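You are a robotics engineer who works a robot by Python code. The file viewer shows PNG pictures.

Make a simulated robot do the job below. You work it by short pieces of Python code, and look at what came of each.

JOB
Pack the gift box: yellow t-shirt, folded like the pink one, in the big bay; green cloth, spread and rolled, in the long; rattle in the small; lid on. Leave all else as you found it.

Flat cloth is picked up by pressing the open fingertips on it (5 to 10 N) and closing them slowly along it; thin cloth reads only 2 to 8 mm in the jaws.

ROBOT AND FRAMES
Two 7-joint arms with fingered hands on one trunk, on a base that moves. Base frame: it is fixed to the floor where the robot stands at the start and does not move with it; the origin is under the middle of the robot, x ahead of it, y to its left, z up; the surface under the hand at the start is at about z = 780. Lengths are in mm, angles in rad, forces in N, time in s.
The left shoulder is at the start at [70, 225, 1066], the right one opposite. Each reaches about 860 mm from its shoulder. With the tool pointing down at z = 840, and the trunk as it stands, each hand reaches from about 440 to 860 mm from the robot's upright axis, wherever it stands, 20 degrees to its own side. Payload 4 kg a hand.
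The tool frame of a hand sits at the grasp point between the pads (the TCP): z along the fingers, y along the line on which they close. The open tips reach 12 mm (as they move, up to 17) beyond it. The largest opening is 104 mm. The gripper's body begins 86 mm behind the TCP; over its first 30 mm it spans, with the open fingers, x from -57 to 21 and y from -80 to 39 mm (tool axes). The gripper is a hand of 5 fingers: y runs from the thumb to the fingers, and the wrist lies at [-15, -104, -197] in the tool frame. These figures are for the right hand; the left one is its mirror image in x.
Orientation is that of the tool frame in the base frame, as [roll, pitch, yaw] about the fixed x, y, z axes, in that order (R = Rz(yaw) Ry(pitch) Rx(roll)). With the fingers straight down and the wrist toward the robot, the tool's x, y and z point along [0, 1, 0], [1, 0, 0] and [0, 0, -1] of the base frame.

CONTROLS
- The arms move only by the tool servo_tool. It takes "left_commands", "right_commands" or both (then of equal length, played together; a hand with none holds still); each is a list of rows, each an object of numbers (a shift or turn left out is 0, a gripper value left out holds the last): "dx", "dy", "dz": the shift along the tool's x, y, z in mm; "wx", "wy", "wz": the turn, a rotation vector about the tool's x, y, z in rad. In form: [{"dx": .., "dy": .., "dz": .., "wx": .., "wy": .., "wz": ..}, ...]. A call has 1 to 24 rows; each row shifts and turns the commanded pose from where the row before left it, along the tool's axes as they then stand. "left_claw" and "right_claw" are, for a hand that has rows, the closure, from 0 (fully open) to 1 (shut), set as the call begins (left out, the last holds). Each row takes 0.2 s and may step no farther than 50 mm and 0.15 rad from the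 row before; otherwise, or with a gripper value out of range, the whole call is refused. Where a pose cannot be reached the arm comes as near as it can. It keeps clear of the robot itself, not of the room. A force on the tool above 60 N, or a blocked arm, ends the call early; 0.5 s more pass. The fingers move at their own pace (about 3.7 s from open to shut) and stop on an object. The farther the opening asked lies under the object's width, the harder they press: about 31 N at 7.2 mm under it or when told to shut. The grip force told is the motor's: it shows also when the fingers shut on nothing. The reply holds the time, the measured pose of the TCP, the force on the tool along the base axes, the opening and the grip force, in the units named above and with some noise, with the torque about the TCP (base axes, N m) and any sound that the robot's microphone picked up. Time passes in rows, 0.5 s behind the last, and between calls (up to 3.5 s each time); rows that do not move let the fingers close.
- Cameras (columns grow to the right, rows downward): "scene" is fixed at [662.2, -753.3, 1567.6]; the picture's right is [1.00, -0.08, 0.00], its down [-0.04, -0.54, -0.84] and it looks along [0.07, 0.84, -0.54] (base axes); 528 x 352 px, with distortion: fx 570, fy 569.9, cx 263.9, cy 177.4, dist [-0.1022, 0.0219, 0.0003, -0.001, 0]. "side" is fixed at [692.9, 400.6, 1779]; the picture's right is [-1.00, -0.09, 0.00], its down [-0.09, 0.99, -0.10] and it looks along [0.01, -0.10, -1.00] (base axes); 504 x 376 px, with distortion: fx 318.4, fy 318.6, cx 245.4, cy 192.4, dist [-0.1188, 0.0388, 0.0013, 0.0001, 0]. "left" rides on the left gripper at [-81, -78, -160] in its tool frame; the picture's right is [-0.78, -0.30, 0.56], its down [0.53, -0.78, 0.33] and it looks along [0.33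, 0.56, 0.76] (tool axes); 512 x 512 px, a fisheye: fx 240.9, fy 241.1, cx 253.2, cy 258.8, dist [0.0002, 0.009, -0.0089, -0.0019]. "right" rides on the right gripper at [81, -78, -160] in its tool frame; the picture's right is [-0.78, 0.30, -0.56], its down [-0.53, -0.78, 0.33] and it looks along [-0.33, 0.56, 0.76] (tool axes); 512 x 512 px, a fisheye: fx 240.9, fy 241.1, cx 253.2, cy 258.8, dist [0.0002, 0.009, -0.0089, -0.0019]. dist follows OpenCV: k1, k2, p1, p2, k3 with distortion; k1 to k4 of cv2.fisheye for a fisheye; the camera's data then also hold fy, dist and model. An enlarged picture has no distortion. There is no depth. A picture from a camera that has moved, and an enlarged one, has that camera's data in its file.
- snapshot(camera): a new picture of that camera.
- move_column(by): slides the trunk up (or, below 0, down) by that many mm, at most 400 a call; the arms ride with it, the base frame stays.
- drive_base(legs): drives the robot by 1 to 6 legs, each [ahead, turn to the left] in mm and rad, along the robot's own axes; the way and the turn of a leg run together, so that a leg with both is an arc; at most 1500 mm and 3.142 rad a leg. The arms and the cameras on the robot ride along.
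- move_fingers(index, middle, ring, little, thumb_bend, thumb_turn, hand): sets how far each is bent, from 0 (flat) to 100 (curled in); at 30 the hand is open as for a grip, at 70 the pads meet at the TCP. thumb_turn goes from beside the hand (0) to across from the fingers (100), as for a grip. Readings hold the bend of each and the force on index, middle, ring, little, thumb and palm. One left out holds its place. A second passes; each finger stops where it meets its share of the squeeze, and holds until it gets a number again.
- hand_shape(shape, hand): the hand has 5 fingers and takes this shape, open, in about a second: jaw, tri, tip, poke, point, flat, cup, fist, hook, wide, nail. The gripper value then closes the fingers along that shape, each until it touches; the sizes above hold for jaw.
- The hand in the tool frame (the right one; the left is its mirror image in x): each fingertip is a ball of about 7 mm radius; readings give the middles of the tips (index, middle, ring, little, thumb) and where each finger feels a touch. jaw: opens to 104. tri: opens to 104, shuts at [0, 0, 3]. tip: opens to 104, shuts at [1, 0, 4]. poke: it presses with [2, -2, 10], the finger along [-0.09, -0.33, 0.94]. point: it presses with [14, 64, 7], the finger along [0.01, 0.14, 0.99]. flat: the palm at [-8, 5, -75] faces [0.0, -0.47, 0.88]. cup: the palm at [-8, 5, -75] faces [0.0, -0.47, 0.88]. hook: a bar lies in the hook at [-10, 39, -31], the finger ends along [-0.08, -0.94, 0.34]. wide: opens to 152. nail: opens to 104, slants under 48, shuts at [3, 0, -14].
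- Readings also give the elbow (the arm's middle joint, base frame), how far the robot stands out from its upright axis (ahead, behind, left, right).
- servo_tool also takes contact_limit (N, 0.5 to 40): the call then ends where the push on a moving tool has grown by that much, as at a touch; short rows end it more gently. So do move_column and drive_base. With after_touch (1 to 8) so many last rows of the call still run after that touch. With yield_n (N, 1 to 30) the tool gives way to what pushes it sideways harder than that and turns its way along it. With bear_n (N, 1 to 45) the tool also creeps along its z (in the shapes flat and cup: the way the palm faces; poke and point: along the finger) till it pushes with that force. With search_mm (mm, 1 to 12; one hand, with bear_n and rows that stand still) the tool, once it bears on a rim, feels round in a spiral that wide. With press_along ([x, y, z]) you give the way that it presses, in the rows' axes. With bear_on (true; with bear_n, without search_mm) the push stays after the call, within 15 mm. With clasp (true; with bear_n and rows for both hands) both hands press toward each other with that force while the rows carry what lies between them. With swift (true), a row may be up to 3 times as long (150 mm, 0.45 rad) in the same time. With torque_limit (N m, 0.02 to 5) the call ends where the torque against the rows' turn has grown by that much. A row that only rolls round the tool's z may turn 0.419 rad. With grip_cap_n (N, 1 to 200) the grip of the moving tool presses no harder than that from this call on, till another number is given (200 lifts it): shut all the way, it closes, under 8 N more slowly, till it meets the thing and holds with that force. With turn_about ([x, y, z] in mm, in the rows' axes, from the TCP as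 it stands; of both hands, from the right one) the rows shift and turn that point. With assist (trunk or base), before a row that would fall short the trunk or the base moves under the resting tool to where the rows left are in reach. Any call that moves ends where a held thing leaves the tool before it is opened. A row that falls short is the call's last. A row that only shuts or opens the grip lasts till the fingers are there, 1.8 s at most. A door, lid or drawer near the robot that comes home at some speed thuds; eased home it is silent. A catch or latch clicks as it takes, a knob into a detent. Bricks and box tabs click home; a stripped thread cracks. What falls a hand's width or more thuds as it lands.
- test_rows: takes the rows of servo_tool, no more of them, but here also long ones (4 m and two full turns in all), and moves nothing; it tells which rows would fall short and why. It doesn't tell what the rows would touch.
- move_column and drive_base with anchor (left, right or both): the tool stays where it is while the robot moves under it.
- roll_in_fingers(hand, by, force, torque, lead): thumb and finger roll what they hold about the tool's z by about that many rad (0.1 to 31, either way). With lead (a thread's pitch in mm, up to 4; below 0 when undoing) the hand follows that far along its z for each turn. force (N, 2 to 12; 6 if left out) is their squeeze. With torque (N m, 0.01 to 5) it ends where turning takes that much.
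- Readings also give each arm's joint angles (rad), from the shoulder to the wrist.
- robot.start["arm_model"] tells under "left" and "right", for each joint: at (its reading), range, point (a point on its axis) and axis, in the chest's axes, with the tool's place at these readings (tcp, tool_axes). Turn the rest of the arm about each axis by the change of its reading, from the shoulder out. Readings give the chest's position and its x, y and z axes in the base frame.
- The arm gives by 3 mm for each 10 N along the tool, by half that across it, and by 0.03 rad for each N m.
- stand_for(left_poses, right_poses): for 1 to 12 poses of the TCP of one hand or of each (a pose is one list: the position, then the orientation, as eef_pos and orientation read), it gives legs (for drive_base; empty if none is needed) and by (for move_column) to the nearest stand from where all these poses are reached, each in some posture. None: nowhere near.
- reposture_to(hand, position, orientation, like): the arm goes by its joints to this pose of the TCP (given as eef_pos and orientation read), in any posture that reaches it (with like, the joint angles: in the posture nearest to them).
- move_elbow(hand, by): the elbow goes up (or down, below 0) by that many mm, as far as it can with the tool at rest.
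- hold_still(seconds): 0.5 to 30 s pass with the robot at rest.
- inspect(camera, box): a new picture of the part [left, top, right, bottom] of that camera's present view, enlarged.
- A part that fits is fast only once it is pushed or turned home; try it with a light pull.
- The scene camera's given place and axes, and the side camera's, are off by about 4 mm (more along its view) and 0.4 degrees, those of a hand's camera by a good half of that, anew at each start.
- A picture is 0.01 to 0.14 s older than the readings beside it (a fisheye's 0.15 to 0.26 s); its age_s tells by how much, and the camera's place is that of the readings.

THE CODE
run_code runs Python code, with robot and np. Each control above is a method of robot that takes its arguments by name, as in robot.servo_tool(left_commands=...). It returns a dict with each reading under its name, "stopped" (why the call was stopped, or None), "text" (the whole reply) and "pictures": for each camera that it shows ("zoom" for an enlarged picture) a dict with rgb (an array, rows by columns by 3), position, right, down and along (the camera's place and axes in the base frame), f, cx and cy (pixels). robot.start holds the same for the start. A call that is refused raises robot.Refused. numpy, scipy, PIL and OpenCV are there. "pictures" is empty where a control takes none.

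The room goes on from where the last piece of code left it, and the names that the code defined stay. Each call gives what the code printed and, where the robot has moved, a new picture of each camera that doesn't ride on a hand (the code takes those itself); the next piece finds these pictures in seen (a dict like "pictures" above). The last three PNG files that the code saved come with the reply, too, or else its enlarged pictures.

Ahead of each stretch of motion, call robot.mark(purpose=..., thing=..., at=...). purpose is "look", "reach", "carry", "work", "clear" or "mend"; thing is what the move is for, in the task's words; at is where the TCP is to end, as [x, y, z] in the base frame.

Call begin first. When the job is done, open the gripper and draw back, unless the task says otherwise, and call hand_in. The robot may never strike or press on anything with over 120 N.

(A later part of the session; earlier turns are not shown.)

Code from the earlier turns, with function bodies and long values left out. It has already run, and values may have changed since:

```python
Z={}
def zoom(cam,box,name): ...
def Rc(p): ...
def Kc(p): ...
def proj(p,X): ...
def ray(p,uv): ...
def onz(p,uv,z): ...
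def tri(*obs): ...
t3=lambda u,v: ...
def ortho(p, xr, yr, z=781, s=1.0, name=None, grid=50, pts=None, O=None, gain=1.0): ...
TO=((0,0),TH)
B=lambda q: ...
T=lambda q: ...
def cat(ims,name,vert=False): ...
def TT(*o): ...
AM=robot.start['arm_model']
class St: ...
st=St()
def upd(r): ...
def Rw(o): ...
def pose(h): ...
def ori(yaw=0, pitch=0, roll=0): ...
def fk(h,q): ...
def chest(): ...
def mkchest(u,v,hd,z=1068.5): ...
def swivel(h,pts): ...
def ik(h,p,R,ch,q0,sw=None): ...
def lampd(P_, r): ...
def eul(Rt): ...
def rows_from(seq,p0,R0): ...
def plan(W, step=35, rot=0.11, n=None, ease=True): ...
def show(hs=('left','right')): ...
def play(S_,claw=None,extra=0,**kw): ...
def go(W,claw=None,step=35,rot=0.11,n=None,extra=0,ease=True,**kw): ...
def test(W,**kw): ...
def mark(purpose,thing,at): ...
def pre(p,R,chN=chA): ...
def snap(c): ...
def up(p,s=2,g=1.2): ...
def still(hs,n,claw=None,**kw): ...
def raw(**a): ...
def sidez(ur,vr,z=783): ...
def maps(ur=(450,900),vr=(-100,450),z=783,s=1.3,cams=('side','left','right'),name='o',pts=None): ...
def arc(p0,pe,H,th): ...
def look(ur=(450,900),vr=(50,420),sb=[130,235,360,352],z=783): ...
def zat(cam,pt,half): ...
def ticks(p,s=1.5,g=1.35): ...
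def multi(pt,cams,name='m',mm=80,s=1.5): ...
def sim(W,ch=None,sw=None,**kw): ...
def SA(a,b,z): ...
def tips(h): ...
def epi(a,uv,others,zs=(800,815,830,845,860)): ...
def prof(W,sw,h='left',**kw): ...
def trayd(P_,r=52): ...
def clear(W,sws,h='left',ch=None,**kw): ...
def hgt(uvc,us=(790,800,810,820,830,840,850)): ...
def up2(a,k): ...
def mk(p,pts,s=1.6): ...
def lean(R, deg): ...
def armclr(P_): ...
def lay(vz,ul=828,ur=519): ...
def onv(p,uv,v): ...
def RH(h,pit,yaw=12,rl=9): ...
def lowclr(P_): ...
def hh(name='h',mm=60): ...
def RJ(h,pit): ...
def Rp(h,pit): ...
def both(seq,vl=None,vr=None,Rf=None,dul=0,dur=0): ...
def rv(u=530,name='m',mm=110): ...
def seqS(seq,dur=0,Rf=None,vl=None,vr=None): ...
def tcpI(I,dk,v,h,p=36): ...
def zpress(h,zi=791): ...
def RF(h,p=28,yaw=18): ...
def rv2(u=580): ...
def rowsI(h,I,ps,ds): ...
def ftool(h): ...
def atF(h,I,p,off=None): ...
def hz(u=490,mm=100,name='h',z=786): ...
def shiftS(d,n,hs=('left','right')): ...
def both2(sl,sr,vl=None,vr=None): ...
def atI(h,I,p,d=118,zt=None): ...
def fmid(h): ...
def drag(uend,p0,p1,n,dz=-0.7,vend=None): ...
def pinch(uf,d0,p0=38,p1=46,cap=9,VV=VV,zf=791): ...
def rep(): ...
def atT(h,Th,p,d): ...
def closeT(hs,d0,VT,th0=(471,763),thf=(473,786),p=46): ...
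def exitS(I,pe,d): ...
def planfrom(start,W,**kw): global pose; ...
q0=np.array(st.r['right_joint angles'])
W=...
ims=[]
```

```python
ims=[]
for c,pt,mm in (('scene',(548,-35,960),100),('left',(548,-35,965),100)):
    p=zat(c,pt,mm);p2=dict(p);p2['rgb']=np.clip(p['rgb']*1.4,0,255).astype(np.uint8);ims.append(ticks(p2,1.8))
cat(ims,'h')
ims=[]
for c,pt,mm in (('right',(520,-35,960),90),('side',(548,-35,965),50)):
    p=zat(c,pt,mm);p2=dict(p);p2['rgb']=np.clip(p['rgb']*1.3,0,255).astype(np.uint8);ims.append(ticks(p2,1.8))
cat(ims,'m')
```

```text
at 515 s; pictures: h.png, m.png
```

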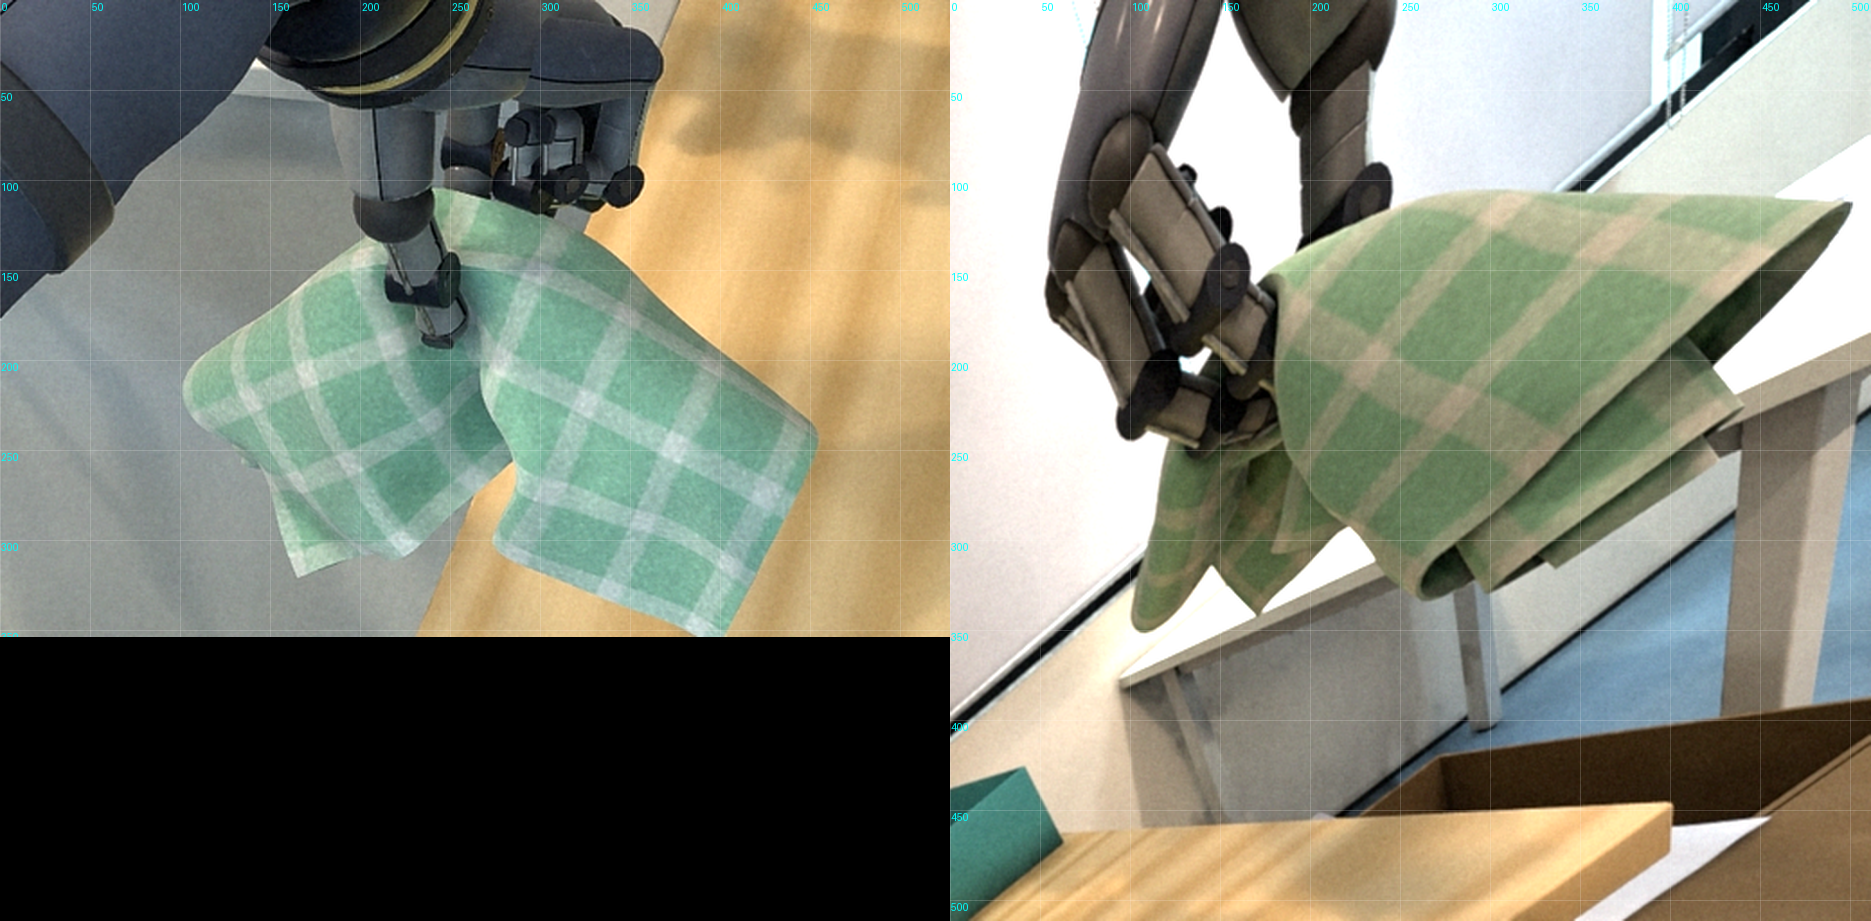

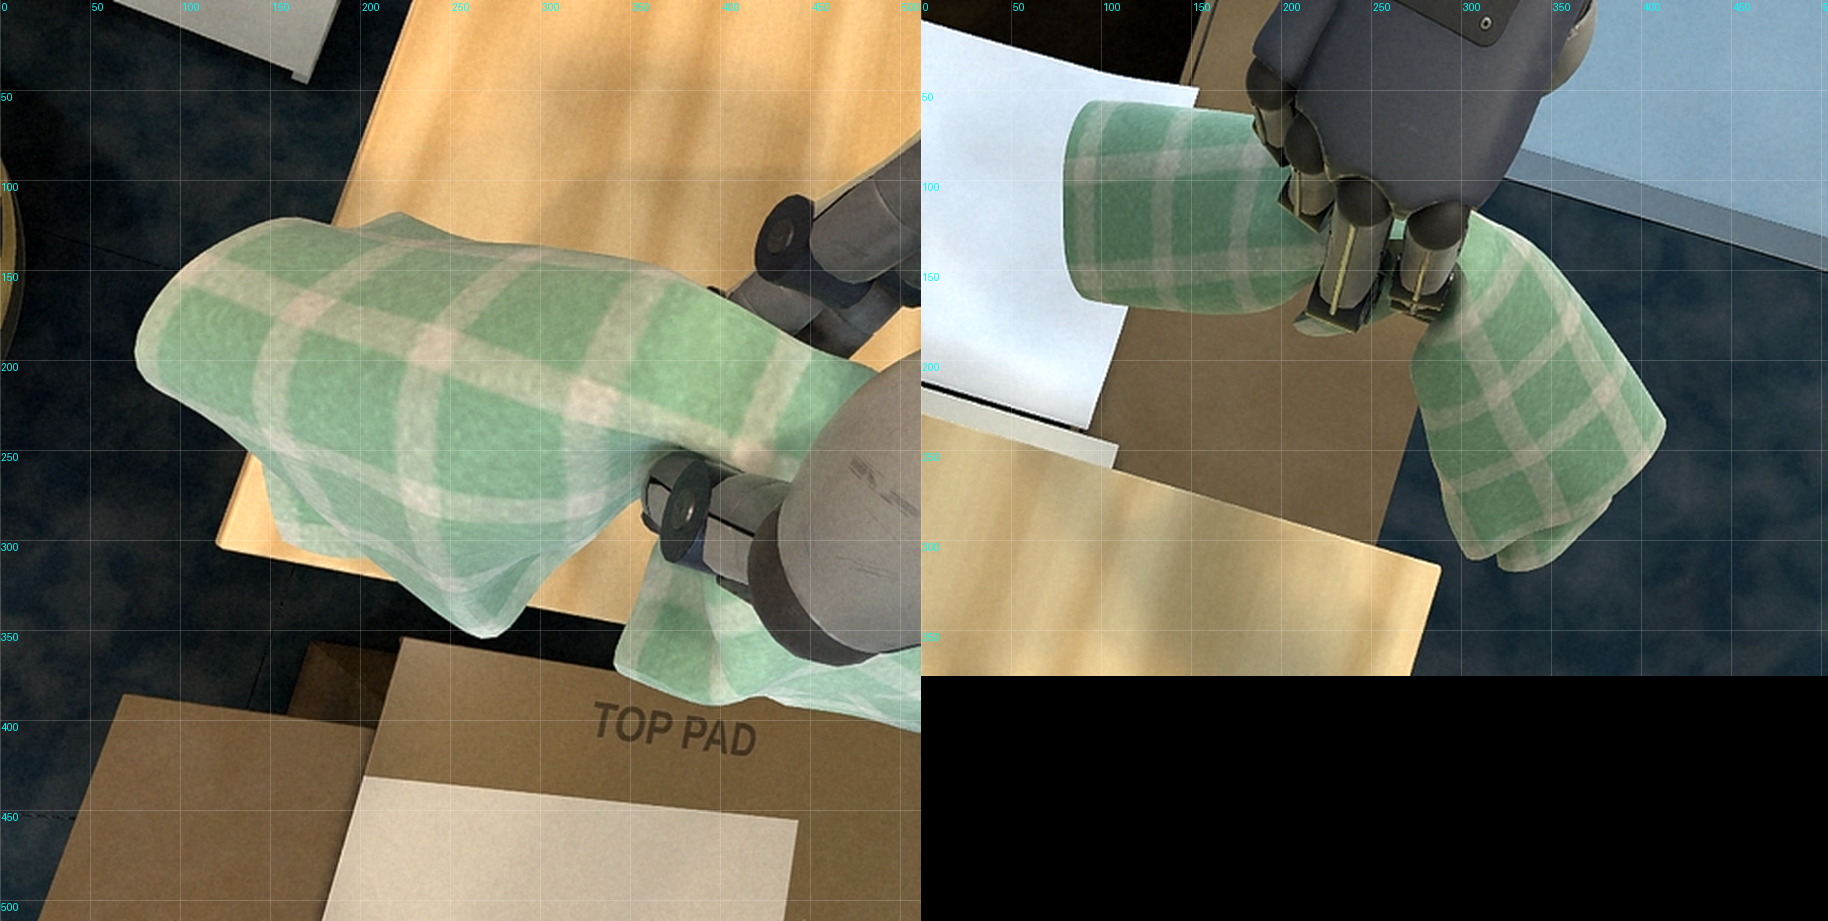

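```python
sc,lf,rt,sd=Z['scene'],Z['left'],Z['right'],Z['side']
print('near end thumb-side top',TT((sd,(413,238)),(lf,(500,112))))
print('near end finger-side',TT((sd,(307,310)),(lf,(266,333))))
print('near inner finger-side',TT((sd,(325,315)),(lf,(299,328))))
print('far end finger-side',TT((sd,(90,165)),(lf,(107,350))))
print('far end thumb-side top',TT((sd,(92,57)),(sc,(453,243))))
print('near tail corner',TT((sc,(165,320)),(rt,(160,300))))
print('near tail bulge',TT((sc,(220,310)),(rt,(272,353))))
print('far tail bulge',TT((sc,(275,302)),(rt,(343,368))))
print('far tail corner',TT((sc,(398,360)),(lf,(172,340))))
print(pose('right')[0])
```

```text
near end thumb-side top (array([443., -35., 953.]), array([1.6, 1.6]))
near end finger-side (array([487.,   5., 921.]), array([1.1, 1.1]))
near inner finger-side (array([475.,   3., 916.]), array([1., 1.]))
far end finger-side (array([636., -27., 949.]), array([2.8, 2.8]))
far end thumb-side top (array([657., -62., 984.]), array([4.4, 4.4]))
near tail corner (array([490., -70., 908.]), array([2.5, 2.5]))
near tail bulge (array([532., -82., 937.]), array([0.9, 0.9]))
far tail bulge (array([562., -81., 945.]), array([2.8, 2.8]))
far tail corner (array([630., -89., 917.]), array([3.1, 3.1]))
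[ 547.3  -34.5 1000.6]
at 515 s; pictures: none, as the robot has not moved
```

```python
p,R=pose('right')
for n,o in (('midPIP',((sd,(229,172)),(lf,(62,168)))),('idxPIP',((sd,(276,165)),(lf,(92,120)))),('thumbIP',((sc,(255,152)),(rt,(380,285)))),('thumbMCP',((sc,(218,120)),(lf,(215,55)))),('idxDIP',((rt,(435,135)),(lf,(155,155))))):
    X,e=TT(*o);print(n,((X-p)@R).round(0),e)
ch=mkchest(325,47,13,1172)
print('left arm check after drive')
for sw in (20,30,40):
    for tcp in ((490,265,900),):
        q,e,pts,s=ik('left',tcp,Rp('left',30),chest(),np.array(st.r['left_joint angles']),sw)
        for _ in range(3):q,e,pts,s=ik('left',tcp,Rp('left',30),chest(),q,sw)
        o=[]
        for f in np.linspace(0,1,8):
            c=mkchest(43+282*f,15+32*f*f,13*f,1172);P_=(pts-chest()[0])@chest()[1]@c[1].T+c[0]
            o.append((round(lampd(P_[[1,3,5]],55)),round(trayd(P_[[1,3,5]]))))
        print(sw,round(s),e.round(1),pts[3].round(),np.round(q,2).tolist(),o)
```

```text
midPIP [  4.  56. -72.] [7. 7.]
idxPIP [ 23.  43. -71.] [5.2 5.2]
thumbIP [  1. -15. -10.] [10. 10.]
thumbMCP [  4. -31. -47.] [2.2 2.2]
idxDIP [ 21.  16. -36.] [0.2 0.2]
left arm check after drive
20 20 0.0 [ 43. 317. 855.] [-0.28, 0.22, 0.29, 2.41, 0.67, -1.02, -0.26] [(65, 62), (51, 62), (41, 61), (35, 59), (34, 56), (38, 53), (45, 49), (53, 45)]
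30 30 0.0 [ 35. 363. 873.] [-0.32, 0.37, 0.23, 2.41, 0.63, -0.92, -0.1] [(65, 47), (51, 47), (41, 46), (35, 46), (34, 44), (35, 43), (39, 42), (45, 40)]
40 40 0.0 [ 33. 408. 896.] [-0.36, 0.53, 0.17, 2.41, 0.57, -0.82, 0.08] [(65, 61), (51, 61), (41, 61), (34, 61), (31, 61), (30, 61), (32, 61), (36, 61)]
at 515 s; pictures: none, as the robot has not moved
```

```python
mark('carry','green cloth',(826,101,1000))
r=upd(robot.move_elbow(hand='left',by=-170));print(r['stopped'],r['text'].split('\n')[0])
show(['left'])
W={'left':[((505,205,862),Rp('left',30))]}
go(W,step=30)
show(['left'])
def drivecheck(du,dv,hd,h='left'):
    q=np.array(st.r[h+'_joint angles']);pts=fk(h,q)[2];c0=chest()[0];h0=np.degrees(np.arctan2(chest()[1][1,0],chest()[1][0,0]));o=[]
    for f in np.linspace(0,1,8):
        c=mkchest(c0[0]+du*f,c0[1]+dv*f*f,h0+hd*f,c0[2]);P_=pts@c[1].T+c[0]
        o.append((round(lampd(P_[[1,3,5]],55)),round(trayd(P_[[1,3,5]]))))
    print(o,P_[[1,3,5]].round().tolist())
drivecheck(282,32,13)
```

```text
None time_s: 516.3
left p [490.4 264.3 900.1] y [0.83, -0.21, 0.52] z [0.5, -0.16, -0.85] F [ 0.9 -0.9 -0.9] w 68.0 g 0.1 ff [0.0, 0.0, 0.1, 0.0, 0.0, 0.1] 
    elbow [ 30.6 397.9 891. ] sw 38 q [-0.36, 0.49, 0.18, 2.4, 0.59, -0.83, 0.03] lamp 67
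t 516.3 stopped None chest [  43.3   14.2 1171.9] hd -0.1
  | left joints allow a turn about the tool's z of: [5.061, -0.349]
left p [504.8 205.2 861.6] y [0.83, -0.21, 0.51] z [0.49, -0.16, -0.86] F [0.7 0.8 1.4] w 68.0 g 0.0 ff [0.0, 0.0, 0.0, 0.0, 0.0, 0.1] 
    elbow [ 43.6 341.3 862. ] sw 23 q [-0.29, 0.31, -0.03, 2.33, 0.34, -0.82, 0.02] lamp 132
t 517.4 stopped None chest [  43.3   14.6 1171.9] hd -0.1
[(132, 50), (121, 50), (114, 49), (108, 47), (103, 45), (101, 43), (92, 40), (74, 37)] [[343.0, 281.0, 1169.0], [252.0, 365.0, 862.0], [542.0, 361.0, 974.0]]
at 517 s; pictures: scene, side
```

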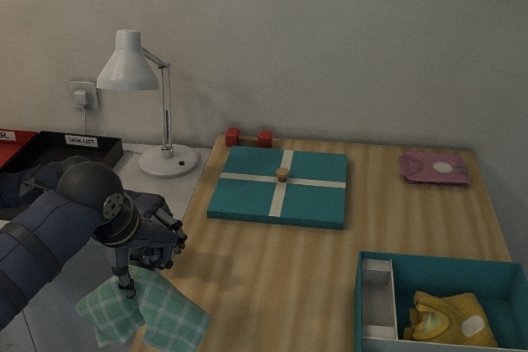

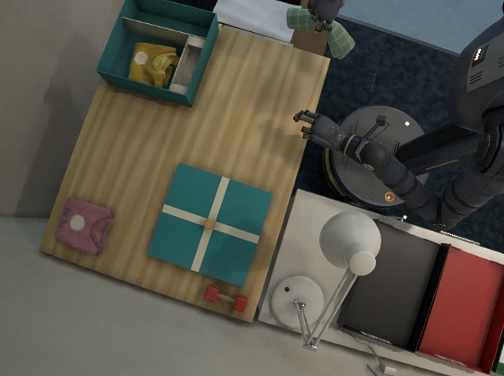

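```python
qL=np.array(st.r['left_joint angles'])
for (cu,cv,hd,cz) in ((325,47,13,1172),(330,20,11,1172),(325,47,13,1250),(325,47,13,1400)):
    ch=mkchest(cu,cv,hd,cz);print((cu,cv,hd,cz))
    for name,p,R in (('rattle',(588,762,812),ori(90,15,0)),('rattle up',(600,740,890),ori(90,15,0)),('small',(905,130,850),ori(0,0,0)),('knob',(699,569,826),ori(45,0,0)),('lid on',(1023,86,906),ori(45,0,0)),('lid on',(1023,86,906),ori(0,0,0))):
        o=[]
        for sw in (-20,0,20,40):
            q=qL.copy()
            for _ in range(3):q,e,pts,s=ik('left',p,R,ch,q,sw)
            o.append((round(s),round(e),round(lampd(pts[[1,3,5]],55)),round(trayd(pts[[1,3,5]]))))
        print('  ',name,o,'w',round(np.linalg.norm(pts[5]-pts[1])),np.round(q,2).tolist())
```

```text
(325, 47, 13, 1172)
   rattle [(-20, 0, 80, 36), (0, 0, 61, 51), (20, 0, 37, 82), (40, 0, 10, 84)] w 446 [-0.06, 0.64, 0.35, 1.73, -0.17, -1.44, 1.1]
   rattle up [(-20, 0, 78, 49), (0, 0, 53, 48), (20, 0, 24, 98), (40, 0, -9, 106)] w 408 [0.02, 0.72, 0.33, 1.89, -0.11, -1.67, 1.05]
   small [(-11, 0, 116, 75), (0, 0, 112, 72), (20, 0, 99, 84), (40, 0, 85, 118)] w 493 [0.82, 0.08, -0.94, 1.51, 0.28, -1.45, 0.74]
   knob [(-20, 0, 99, 31), (0, 0, 76, 43), (20, 0, 43, 81), (40, 0, 5, 97)] w 381 [0.04, 0.64, 0.1, 1.99, 0.29, -1.51, 0.67]
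   lid on [(76, 18, 119, 268), (78, 18, 119, 268), (79, 18, 119, 268), (81, 18, 119, 268)] w 632 [1.42, -0.4, -1.5, 0.46, 0.75, -1.4, 1.5]
   lid on [(10, 0, 118, 199), (10, 0, 118, 199), (20, 0, 117, 204), (40, 0, 116, 222)] w 607 [1.17, -0.25, -0.87, 0.78, 0.36, -1.22, 0.59]
(330, 20, 11, 1172)
   rattle [(-20, 0, 100, 41), (0, 0, 81, 48), (20, 0, 56, 83), (40, 0, 25, 92)] w 460 [-0.09, 0.65, 0.45, 1.67, -0.14, -1.37, 1.06]
   rattle up [(-20, 0, 90, 54), (0, 0, 71, 48), (20, 0, 42, 96), (40, 0, 7, 113)] w 421 [-0.03, 0.73, 0.45, 1.83, -0.08, -1.6, 1.01]
   small [(-16, 0, 143, 69), (0, 0, 137, 61), (20, 0, 123, 74), (40, 0, 106, 110)] w 474 [0.78, 0.18, -0.88, 1.6, 0.3, -1.47, 0.71]
   knob [(-20, 0, 123, 33), (0, 0, 99, 36), (20, 0, 65, 79), (40, 0, 23, 100)] w 390 [-0.02, 0.65, 0.23, 1.96, 0.33, -1.47, 0.6]
   lid on [(34, 1, 143, 249), (35, 1, 143, 250), (36, 0, 143, 252), (40, 0, 143, 256)] w 631 [1.26, -0.39, -0.85, 0.49, 0.07, -1.5, 1.32]
   lid on [(-3, 0, 143, 172), (0, 0, 143, 172), (20, 0, 141, 179), (40, 0, 138, 202)] w 587 [1.11, -0.12, -0.85, 0.95, 0.37, -1.29, 0.59]
(325, 47, 13, 1250)
   rattle [(-20, 0, 79, 107), (0, 0, 50, 111), (20, 0, 19, 124), (40, 0, -15, 139)] w 485 [-0.07, 0.57, 0.28, 1.55, -0.27, -1.25, 1.21]
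   rattle up [(-20, 0, 67, 111), (0, 0, 42, 115), (20, 0, 9, 141), (40, 0, -28, 156)] w 436 [-0.05, 0.63, 0.29, 1.77, -0.2, -1.49, 1.14]
   small [(-16, 0, 145, 140), (0, 0, 129, 133), (20, 0, 107, 144), (40, 0, 93, 174)] w 518 [0.73, 0.08, -0.99, 1.39, 0.21, -1.27, 0.76]
   knob [(-20, 0, 103, 103), (0, 0, 76, 112), (20, 0, 32, 128), (40, 0, -18, 146)] w 418 [-0.03, 0.57, 0.05, 1.85, 0.19, -1.29, 0.68]
   lid on [(73, 27, 166, 271), (75, 27, 166, 271), (76, 27, 166, 271), (78, 27, 166, 271)] w 634 [1.28, -0.4, -1.52, 0.43, 0.65, -1.28, 1.55]
   lid on [(10, 0, 159, 260), (10, 0, 159, 260), (20, 0, 157, 264), (40, 0, 156, 268)] w 621 [1.09, -0.28, -0.92, 0.63, 0.33, -1.04, 0.61]
(325, 47, 13, 1400)
   rattle [(-20, 0, 20, 140), (0, 0, -12, 140), (20, 0, -48, 140), (40, 0, -55, 140)] w 582 [0.07, 0.48, 0.13, 0.99, -0.51, -0.86, 1.53]
   rattle up [(-20, 0, 38, 218), (0, 0, -2, 218), (20, 0, -47, 218), (40, 0, -54, 218)] w 520 [-0.03, 0.51, 0.16, 1.37, -0.39, -1.13, 1.38]
   small [(-20, 0, 204, 212), (0, 0, 178, 212), (20, 0, 158, 212), (40, 0, 153, 212)] w 592 [0.65, -0.03, -1.07, 0.91, 0.09, -0.82, 0.83]
   knob [(-20, 0, 73, 188), (0, 0, 35, 188), (20, 0, -12, 188), (40, 0, -55, 188)] w 514 [-0.02, 0.46, -0.07, 1.41, 0.04, -0.85, 0.75]
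   lid on [(67, 65, 250, 287), (68, 65, 250, 287), (69, 65, 250, 287), (71, 65, 251, 288)] w 639 [1.04, -0.4, -1.53, 0.3, 0.45, -1.02, 1.66]
   lid on [(35, 28, 249, 276), (39, 28, 249, 276), (44, 28, 250, 276), (52, 28, 250, 276)] w 641 [1.01, -0.4, -1.17, 0.15, 0.45, -0.55, 0.66]
at 517 s; pictures: none, as the robot has not moved
```

```python
mark('carry','green cloth',(835,68,1000))
r=upd(robot.drive_base(legs=[[215,0],[72,0.19]]));print(r['stopped'],r['text'].split('\n')[0])
show();print(ftool('right')[[0,1,4]].round(1))
pt=pose('right')[0]+[0,0,-40]
ims=[]
for c,mm in (('scene',130),('left',120),('side',70)):
    p=zat(c,pt,mm);p2=dict(p);p2['rgb']=np.clip(p['rgb']*1.3,0,255).astype(np.uint8);ims.append(ticks(p2,1.25))
cat(ims,'h')
```

```text
None time_s: 520.4
left p [745.8 295.8 861.7] y [0.86, -0.05, 0.51] z [0.51, -0.06, -0.86] F [ 1.8  0.4 -0.3] w 68.0 g 0.1 ff [0.0, 0.1, 0.0, 0.1, 0.0, 0.1] 
    elbow [267.3 341.5 862. ] sw 23 q [-0.29, 0.31, -0.03, 2.33, 0.33, -0.82, 0.02] lamp 94
right p [ 832.5   68.6 1000.9] y [0.03, 0.99, -0.14] z [-0.0, -0.14, -0.99] F [-0.9  0.2  0.1] w 3.4 g 8.0 ff [0.0, 0.0, 0.0, 0.0, 0.0, 0.0] 
    elbow [ 750.7 -293.5 1138. ] sw 77 q [1.44, 0.58, -1.28, 1.73, 1.61, -1.31, -0.22] lamp 575
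t 520.4 stopped None chest [ 328.4   21.3 1171.9] hd 10.9
[[  8.9   5.1   3.6]
 [ -7.9   6.    3.6]
 [  1.9 -13.2   3. ]]
at 521 s; pictures: scene, side, h.png
```

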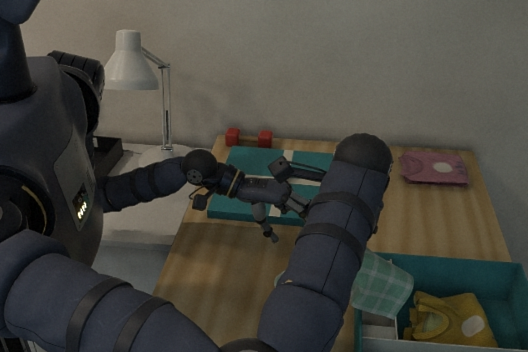

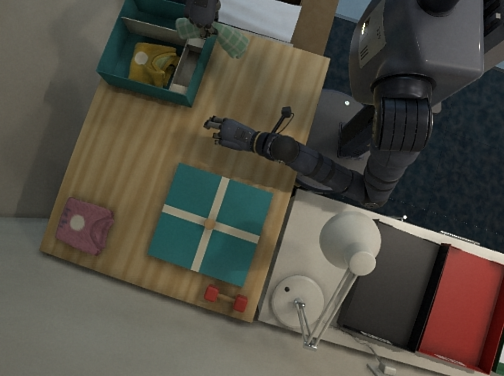

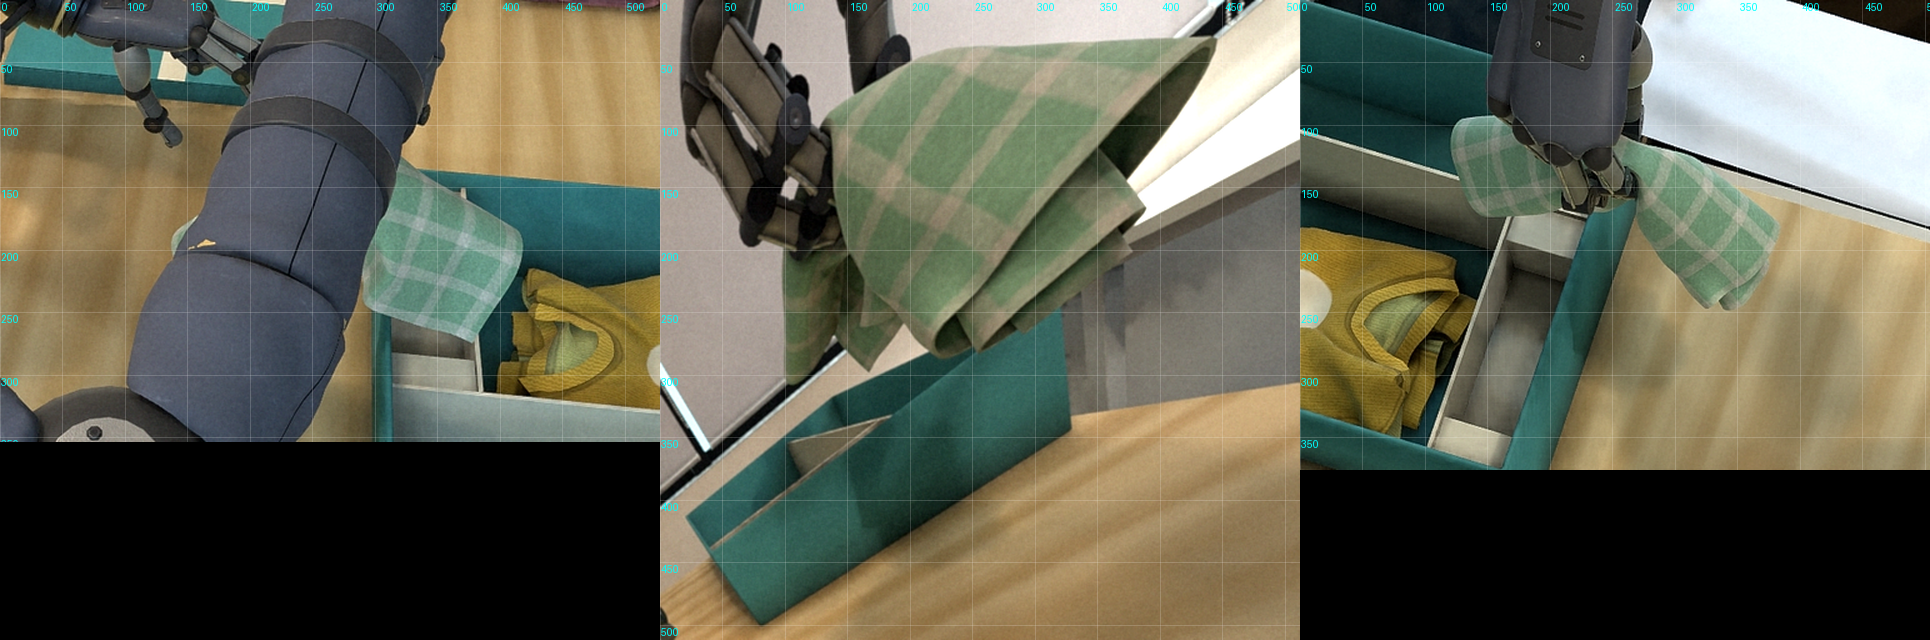

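```python
R=ori(90,-8,0)
W={'right':[((930,35,1000),R),((995,8,990),R),((1003,3,958),R)]}
print(test(W)['text'].split('\n')[0])
mark('carry','green cloth',(1003,3,958))
go(W,step=26)
show(['right'])
pt=pose('right')[0]+[0,0,-50]
ims=[]
for c,mm in (('right',170),('left',130),('side',70)):
    p=zat(c,pt,mm);p2=dict(p);p2['rgb']=np.clip(p['rgb']*1.4,0,255).astype(np.uint8);ims.append(ticks(p2,1.25))
cat(ims,'h')
maps((850,1200),(-100,260),z=880,s=1.5,name='o',cams=('side','right'))
```

```text
7 rows: every row is in reach
right fingertips at the last pose, as now bent (base frame): [[974.0, -197.0, 953.0], [991.0, -200.0, 953.0], [1008.0, -205.0, 1024.0], [1019.0, -207.0, 1028.0], [978.0, -216.0, 957.0]]
every row is in reach
  | right joints allow a turn about the tool's z of: [3.142, -0.349]
right p [1003.1    3.2  957.6] y [-0.0, 0.99, -0.14] z [0.0, -0.14, -0.99] F [-1.2  0.3 -0.3] w 3.4 g 8.4 ff [0.0, 0.0, 0.0, 0.0, 0.0, 0.0] 
    elbow [ 763.1 -245.9 1129. ] sw 73 q [1.42, 0.43, -1.24, 0.94, 1.7, -1.39, -0.92] lamp 575
t 523.6 stopped None chest [ 328.8   21.7 1171.5] hd 10.9
at 524 s; pictures: scene, side, h.png, o.png
```

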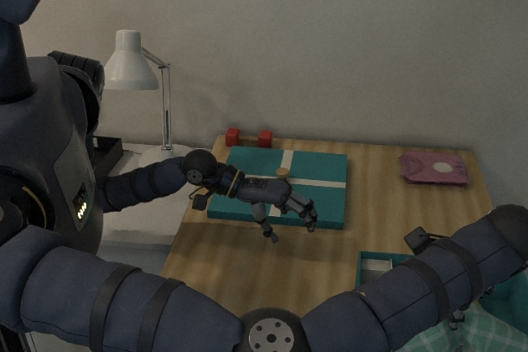

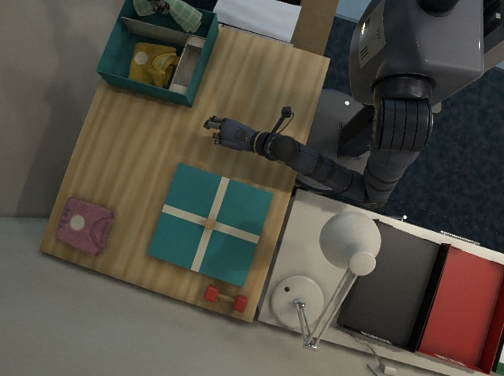

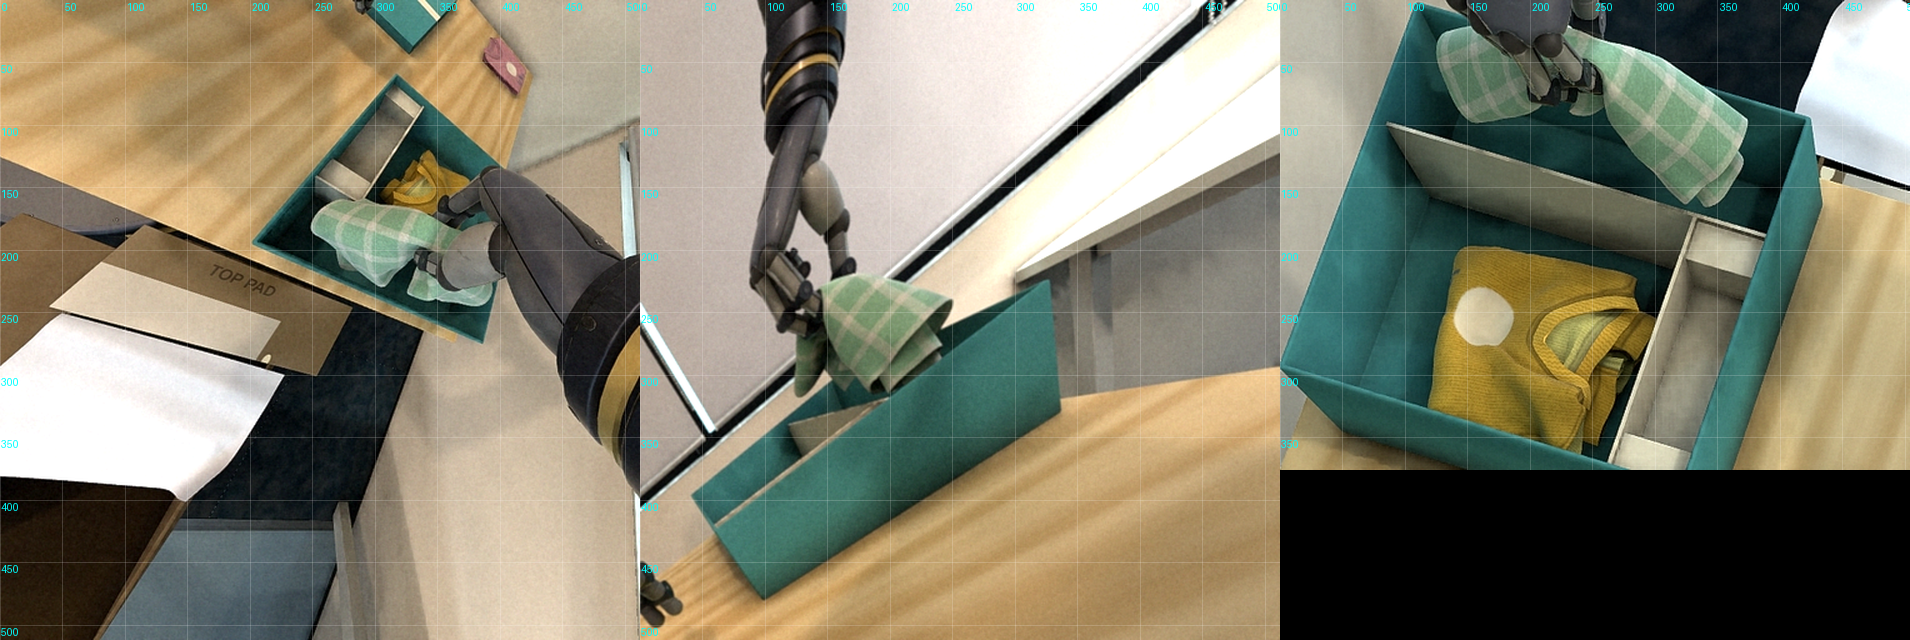

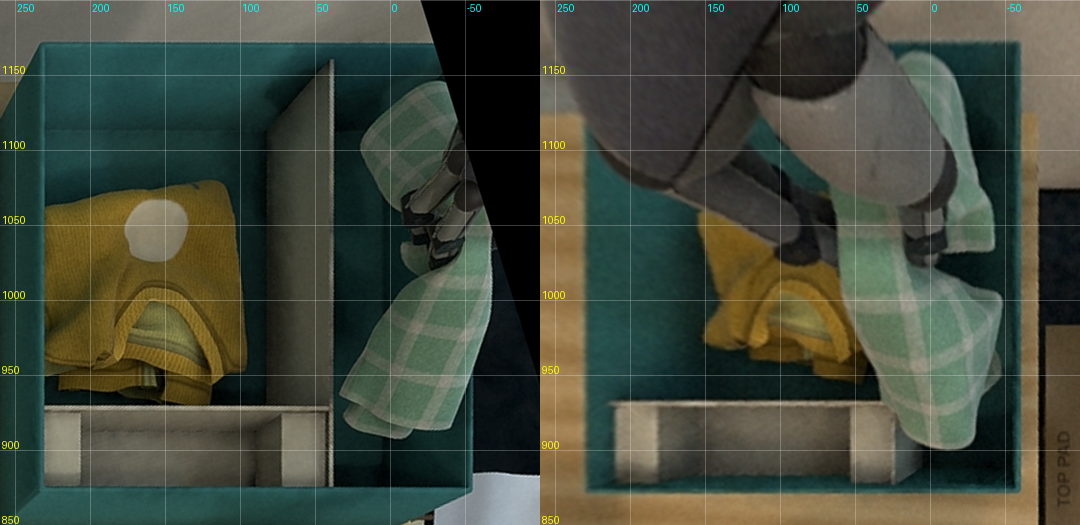

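```python
R=ori(90,-8,0)
W={'right':[((1000,-3,948),R),((997,-3,905),R),((996,-2,872),R)]}
print(test(W)['text'].split('\n')[0])
mark('carry','green cloth',(996,-2,872))
go(W,step=14)
show(['right'])
pt=np.array([1000,-10,840])
ims=[]
for c,mm in (('right',120),('side',60)):
    p=zat(c,pt,mm);p2=dict(p);p2['rgb']=np.clip(p['rgb']*1.6,0,255).astype(np.uint8);ims.append(ticks(p2,1.8))
cat(ims,'h')
```

```text
3 rows: every row is in reach
right fingertips at the last pose, as now bent (base frame): [[966.0, -201.0, 867.0], [983.0, -203.0, 867.0], [1000.0, -208.0, 938.0], [1011.0, -211.0, 942.0], [970.0, -219.0, 871.0]]
every row is in reach
  | right joints allow a turn about the tool's z of: [3.142, -0.349]
right p [996.1  -1.4 871.6] y [0.0, 0.99, -0.13] z [-0.0, -0.13, -0.99] F [-0.6  0.4  0.1] w 3.4 g 8.8 ff [0.0, 0.0, 0.0, 0.1, 0.1, 0.0] 
    elbow [ 753.2 -252.1 1088. ] sw 74 q [1.28, 0.44, -1.26, 0.94, 1.68, -1.26, -0.99] lamp 575
t 526.2 stopped None chest [ 328.8   21.6 1172.8] hd 10.9
at 526 s; pictures: scene, side, h.png
```

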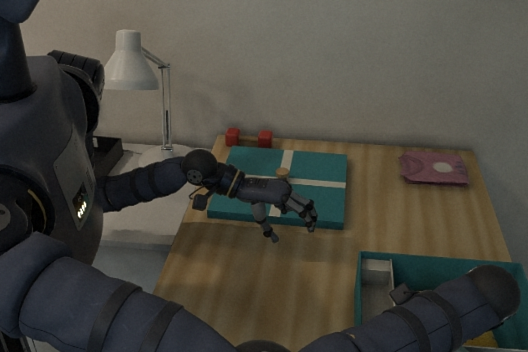

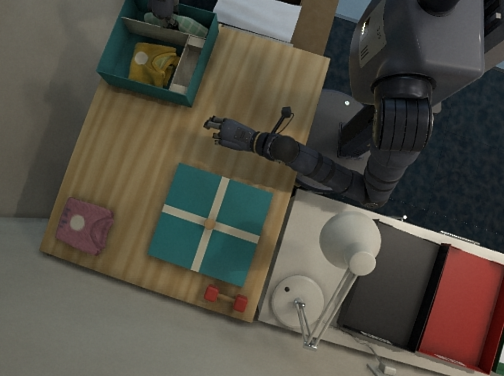

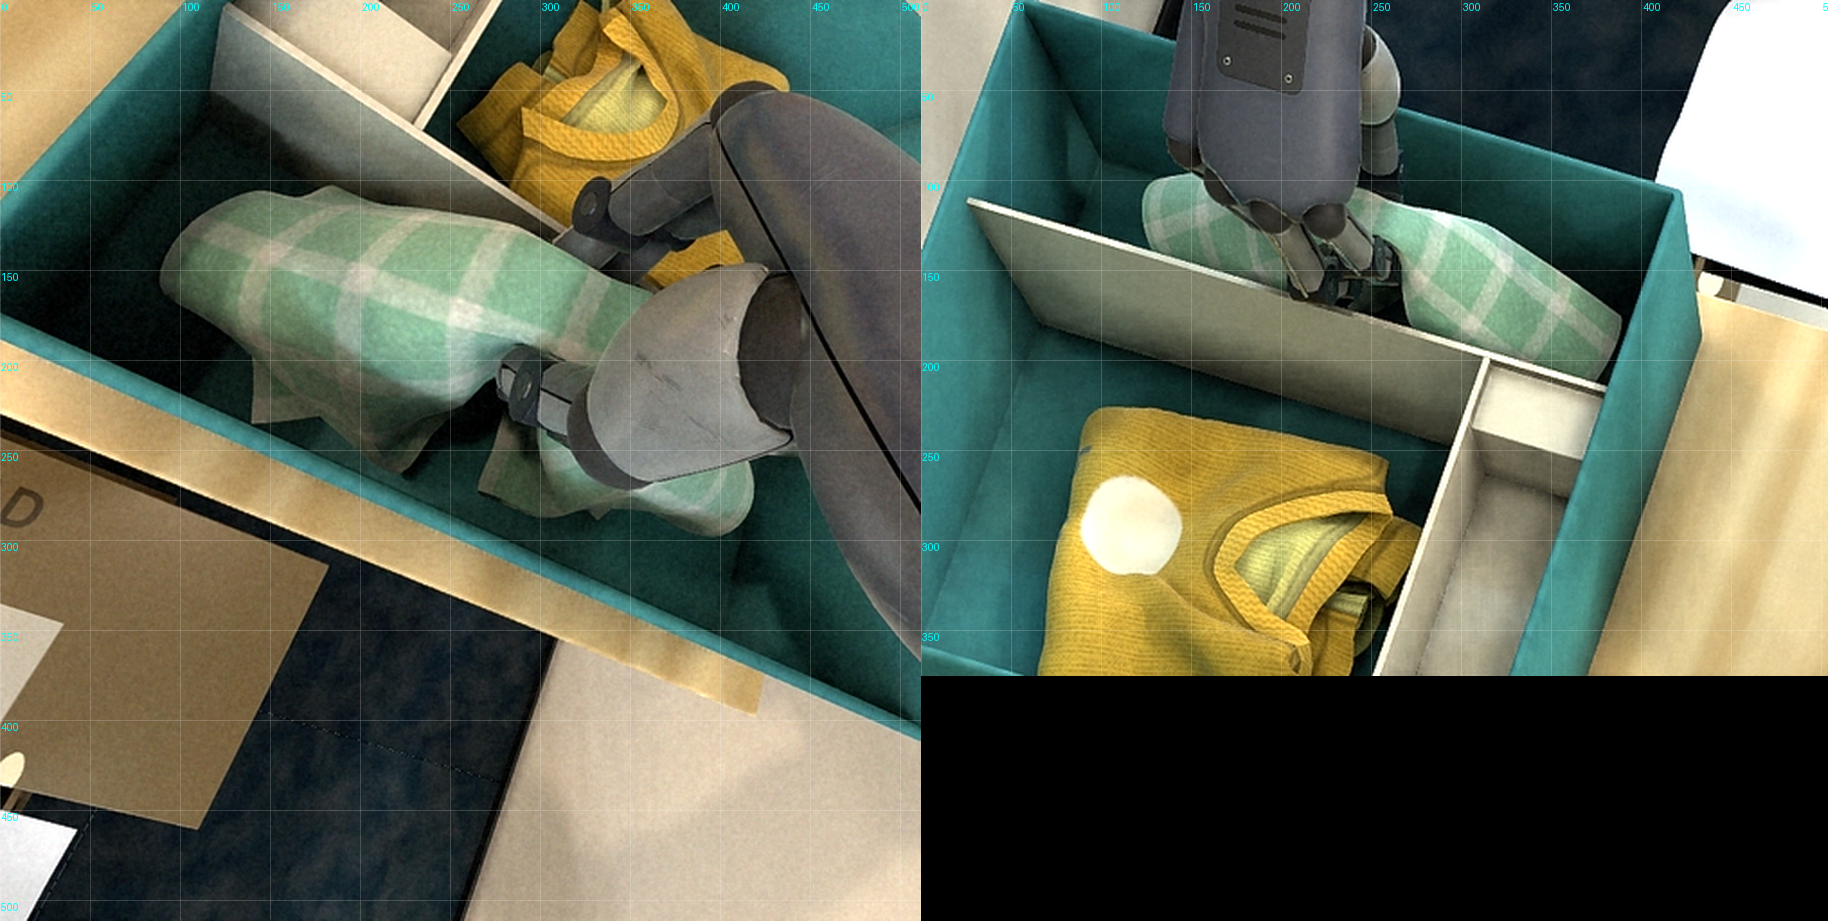

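```python
R=ori(90,-8,0)
W={'right':[((1003,-18,864),R),((1014,-27,852),R),((1021,-23,841),R)]}
mark('carry','green cloth',(1021,-23,841))
go(W,step=7,contact_limit=6)
show(['right'])
pt=np.array([1010,-10,820])
ims=[]
for c,mm in (('right',130),('side',60)):
    p=zat(c,pt,mm);p2=dict(p);p2['rgb']=np.clip(p['rgb']*1.8,0,255).astype(np.uint8);ims.append(ticks(p2,1.8))
cat(ims,'h')
```

```text
| right joints allow a turn about the tool's z of: [2.967, -0.175]
right p [1020.9  -22.8  841.4] y [0.0, 0.99, -0.14] z [-0.0, -0.14, -0.99] F [-1.7 -0.4  0.6] w 3.4 g 7.7 ff [0.0, 0.0, 0.0, 0.0, 0.1, 0.0] 
    elbow [ 755.3 -228.2 1081. ] sw 73 q [1.26, 0.37, -1.24, 0.7, 1.68, -1.27, -1.17] lamp 575
t 529.0 stopped None chest [ 328.8   21.8 1172.8] hd 10.9
at 529 s; pictures: scene, side, h.png
```

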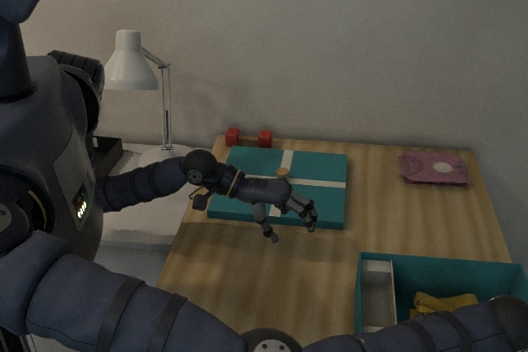

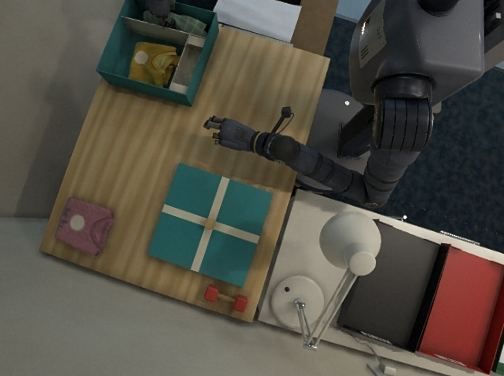

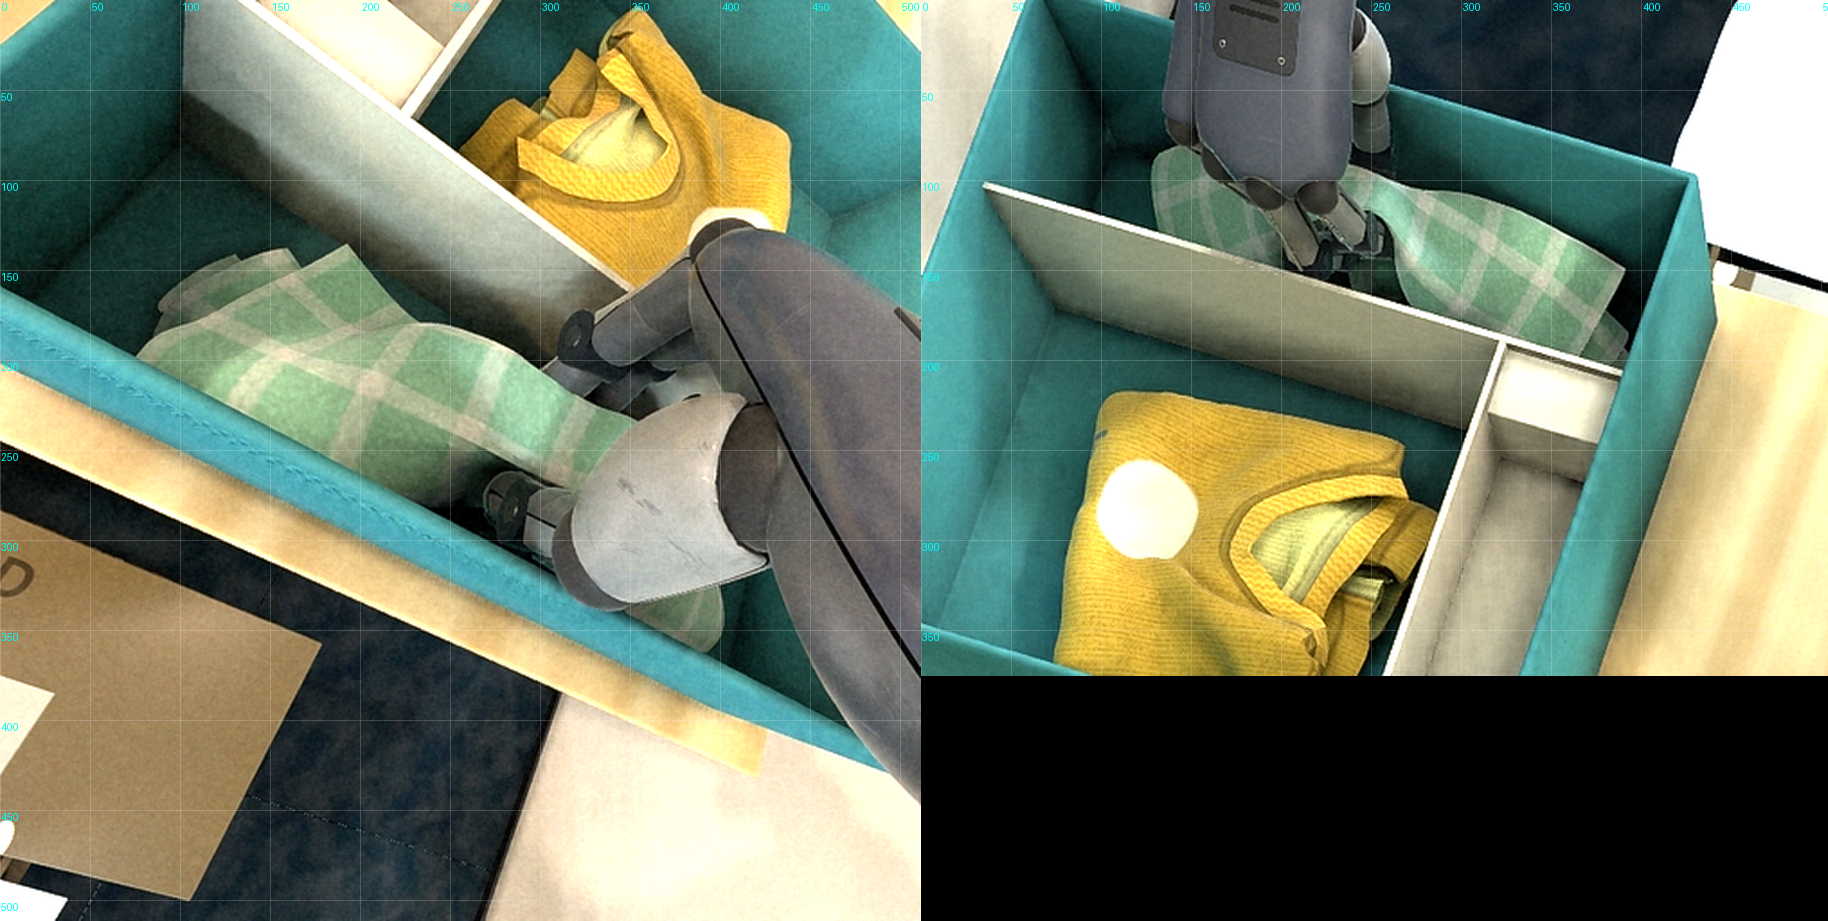

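```python
rt,sd=Z['right'],Z['side']
for n,uv,z in (('near inner tip',(90,165),792),('near inner tip2',(130,143),792),('near outer',(193,136),795)):
    print(n,T(onz(rt,uv,z)).round())
print('near thumb-side corner',TT((sd,(391,150)),(rt,(76,200))))
print('far end top',TT((sd,(132,86)),(rt,(398,358))))
p,R=pose('right')
for n,o in (('idxPIP',((sd,(254,135)),(rt,(320,188)))),('idxMCP',((sd,(224,108)),(rt,(398,133)))),('thumbMCP',((sd,(254,75)),(rt,(320,315))))):
    X,e=TT(*o);print(n,X,((X-p)@R).round(0),e)
```

```text
near inner tip [905. -25. 792.]
near inner tip2 [914.  -3. 792.]
near outer [941.  22. 795.]
near thumb-side corner (array([912., -48., 811.]), array([0.9, 0.9]))
far end top (array([1135.,  -41.,  810.]), array([1.8, 1.8]))
idxPIP [1002.    4.  866.] [ 19.  23. -28.] [2.8 2.8]
idxMCP [1005.   19.  914.] [ 16.  31. -78.] [0.4 0.4]
thumbMCP [1025.  -49.  861.] [ -4. -29. -16.] [7.4 7.4]
at 529 s; pictures: none, as the robot has not moved
```

```python
R=ori(90,-8,0)
W={'right':[((1021,-18,835),R),((1020,-17,819),R)]}
mark('carry','green cloth',(1020,-17,819))
go(W,step=6,contact_limit=5)
show(['right'])
pt=np.array([1010,-10,810])
ims=[]
for c,mm in (('right',130),('side',60)):
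    p=zat(c,pt,mm);p2=dict(p);p2['rgb']=np.clip(p['rgb']*1.8,0,255).astype(np.uint8);ims.append(ticks(p2,1.8))
cat(ims,'h')
```

```text
STOPPED stopped in row 4 (right hand): the force on the tool changed by as much as was asked; the commanded pose now lies on the row's line, as far along as the tool got
  | right joints allow a turn about the tool's z of: [2.967, -0.175]
  | stopped in row 4 (right hand): the force on the tool changed by as much as was asked; the commanded pose now lies on the row's line, as far along as the tool got
right p [1020.6  -18.1  833.4] y [-0.0, 0.99, -0.14] z [0.01, -0.14, -0.99] F [-1.2  0.   1.7] w 3.2 g 8.3 ff [0.0, 2.0, 0.0, 0.0, 1.5, 0.0] 
    elbow [ 754.2 -223.3 1077. ] sw 72 q [1.25, 0.35, -1.24, 0.69, 1.68, -1.25, -1.18] lamp 575
t 530.4 stopped stopped in row 4 (right hand): the force on the tool changed by as much as was asked; the commanded pose now lies on the row's line, as far along as the tool got chest [ 328.4   21.7 1172.7] hd 10.9
at 530 s; pictures: scene, side, h.png
```

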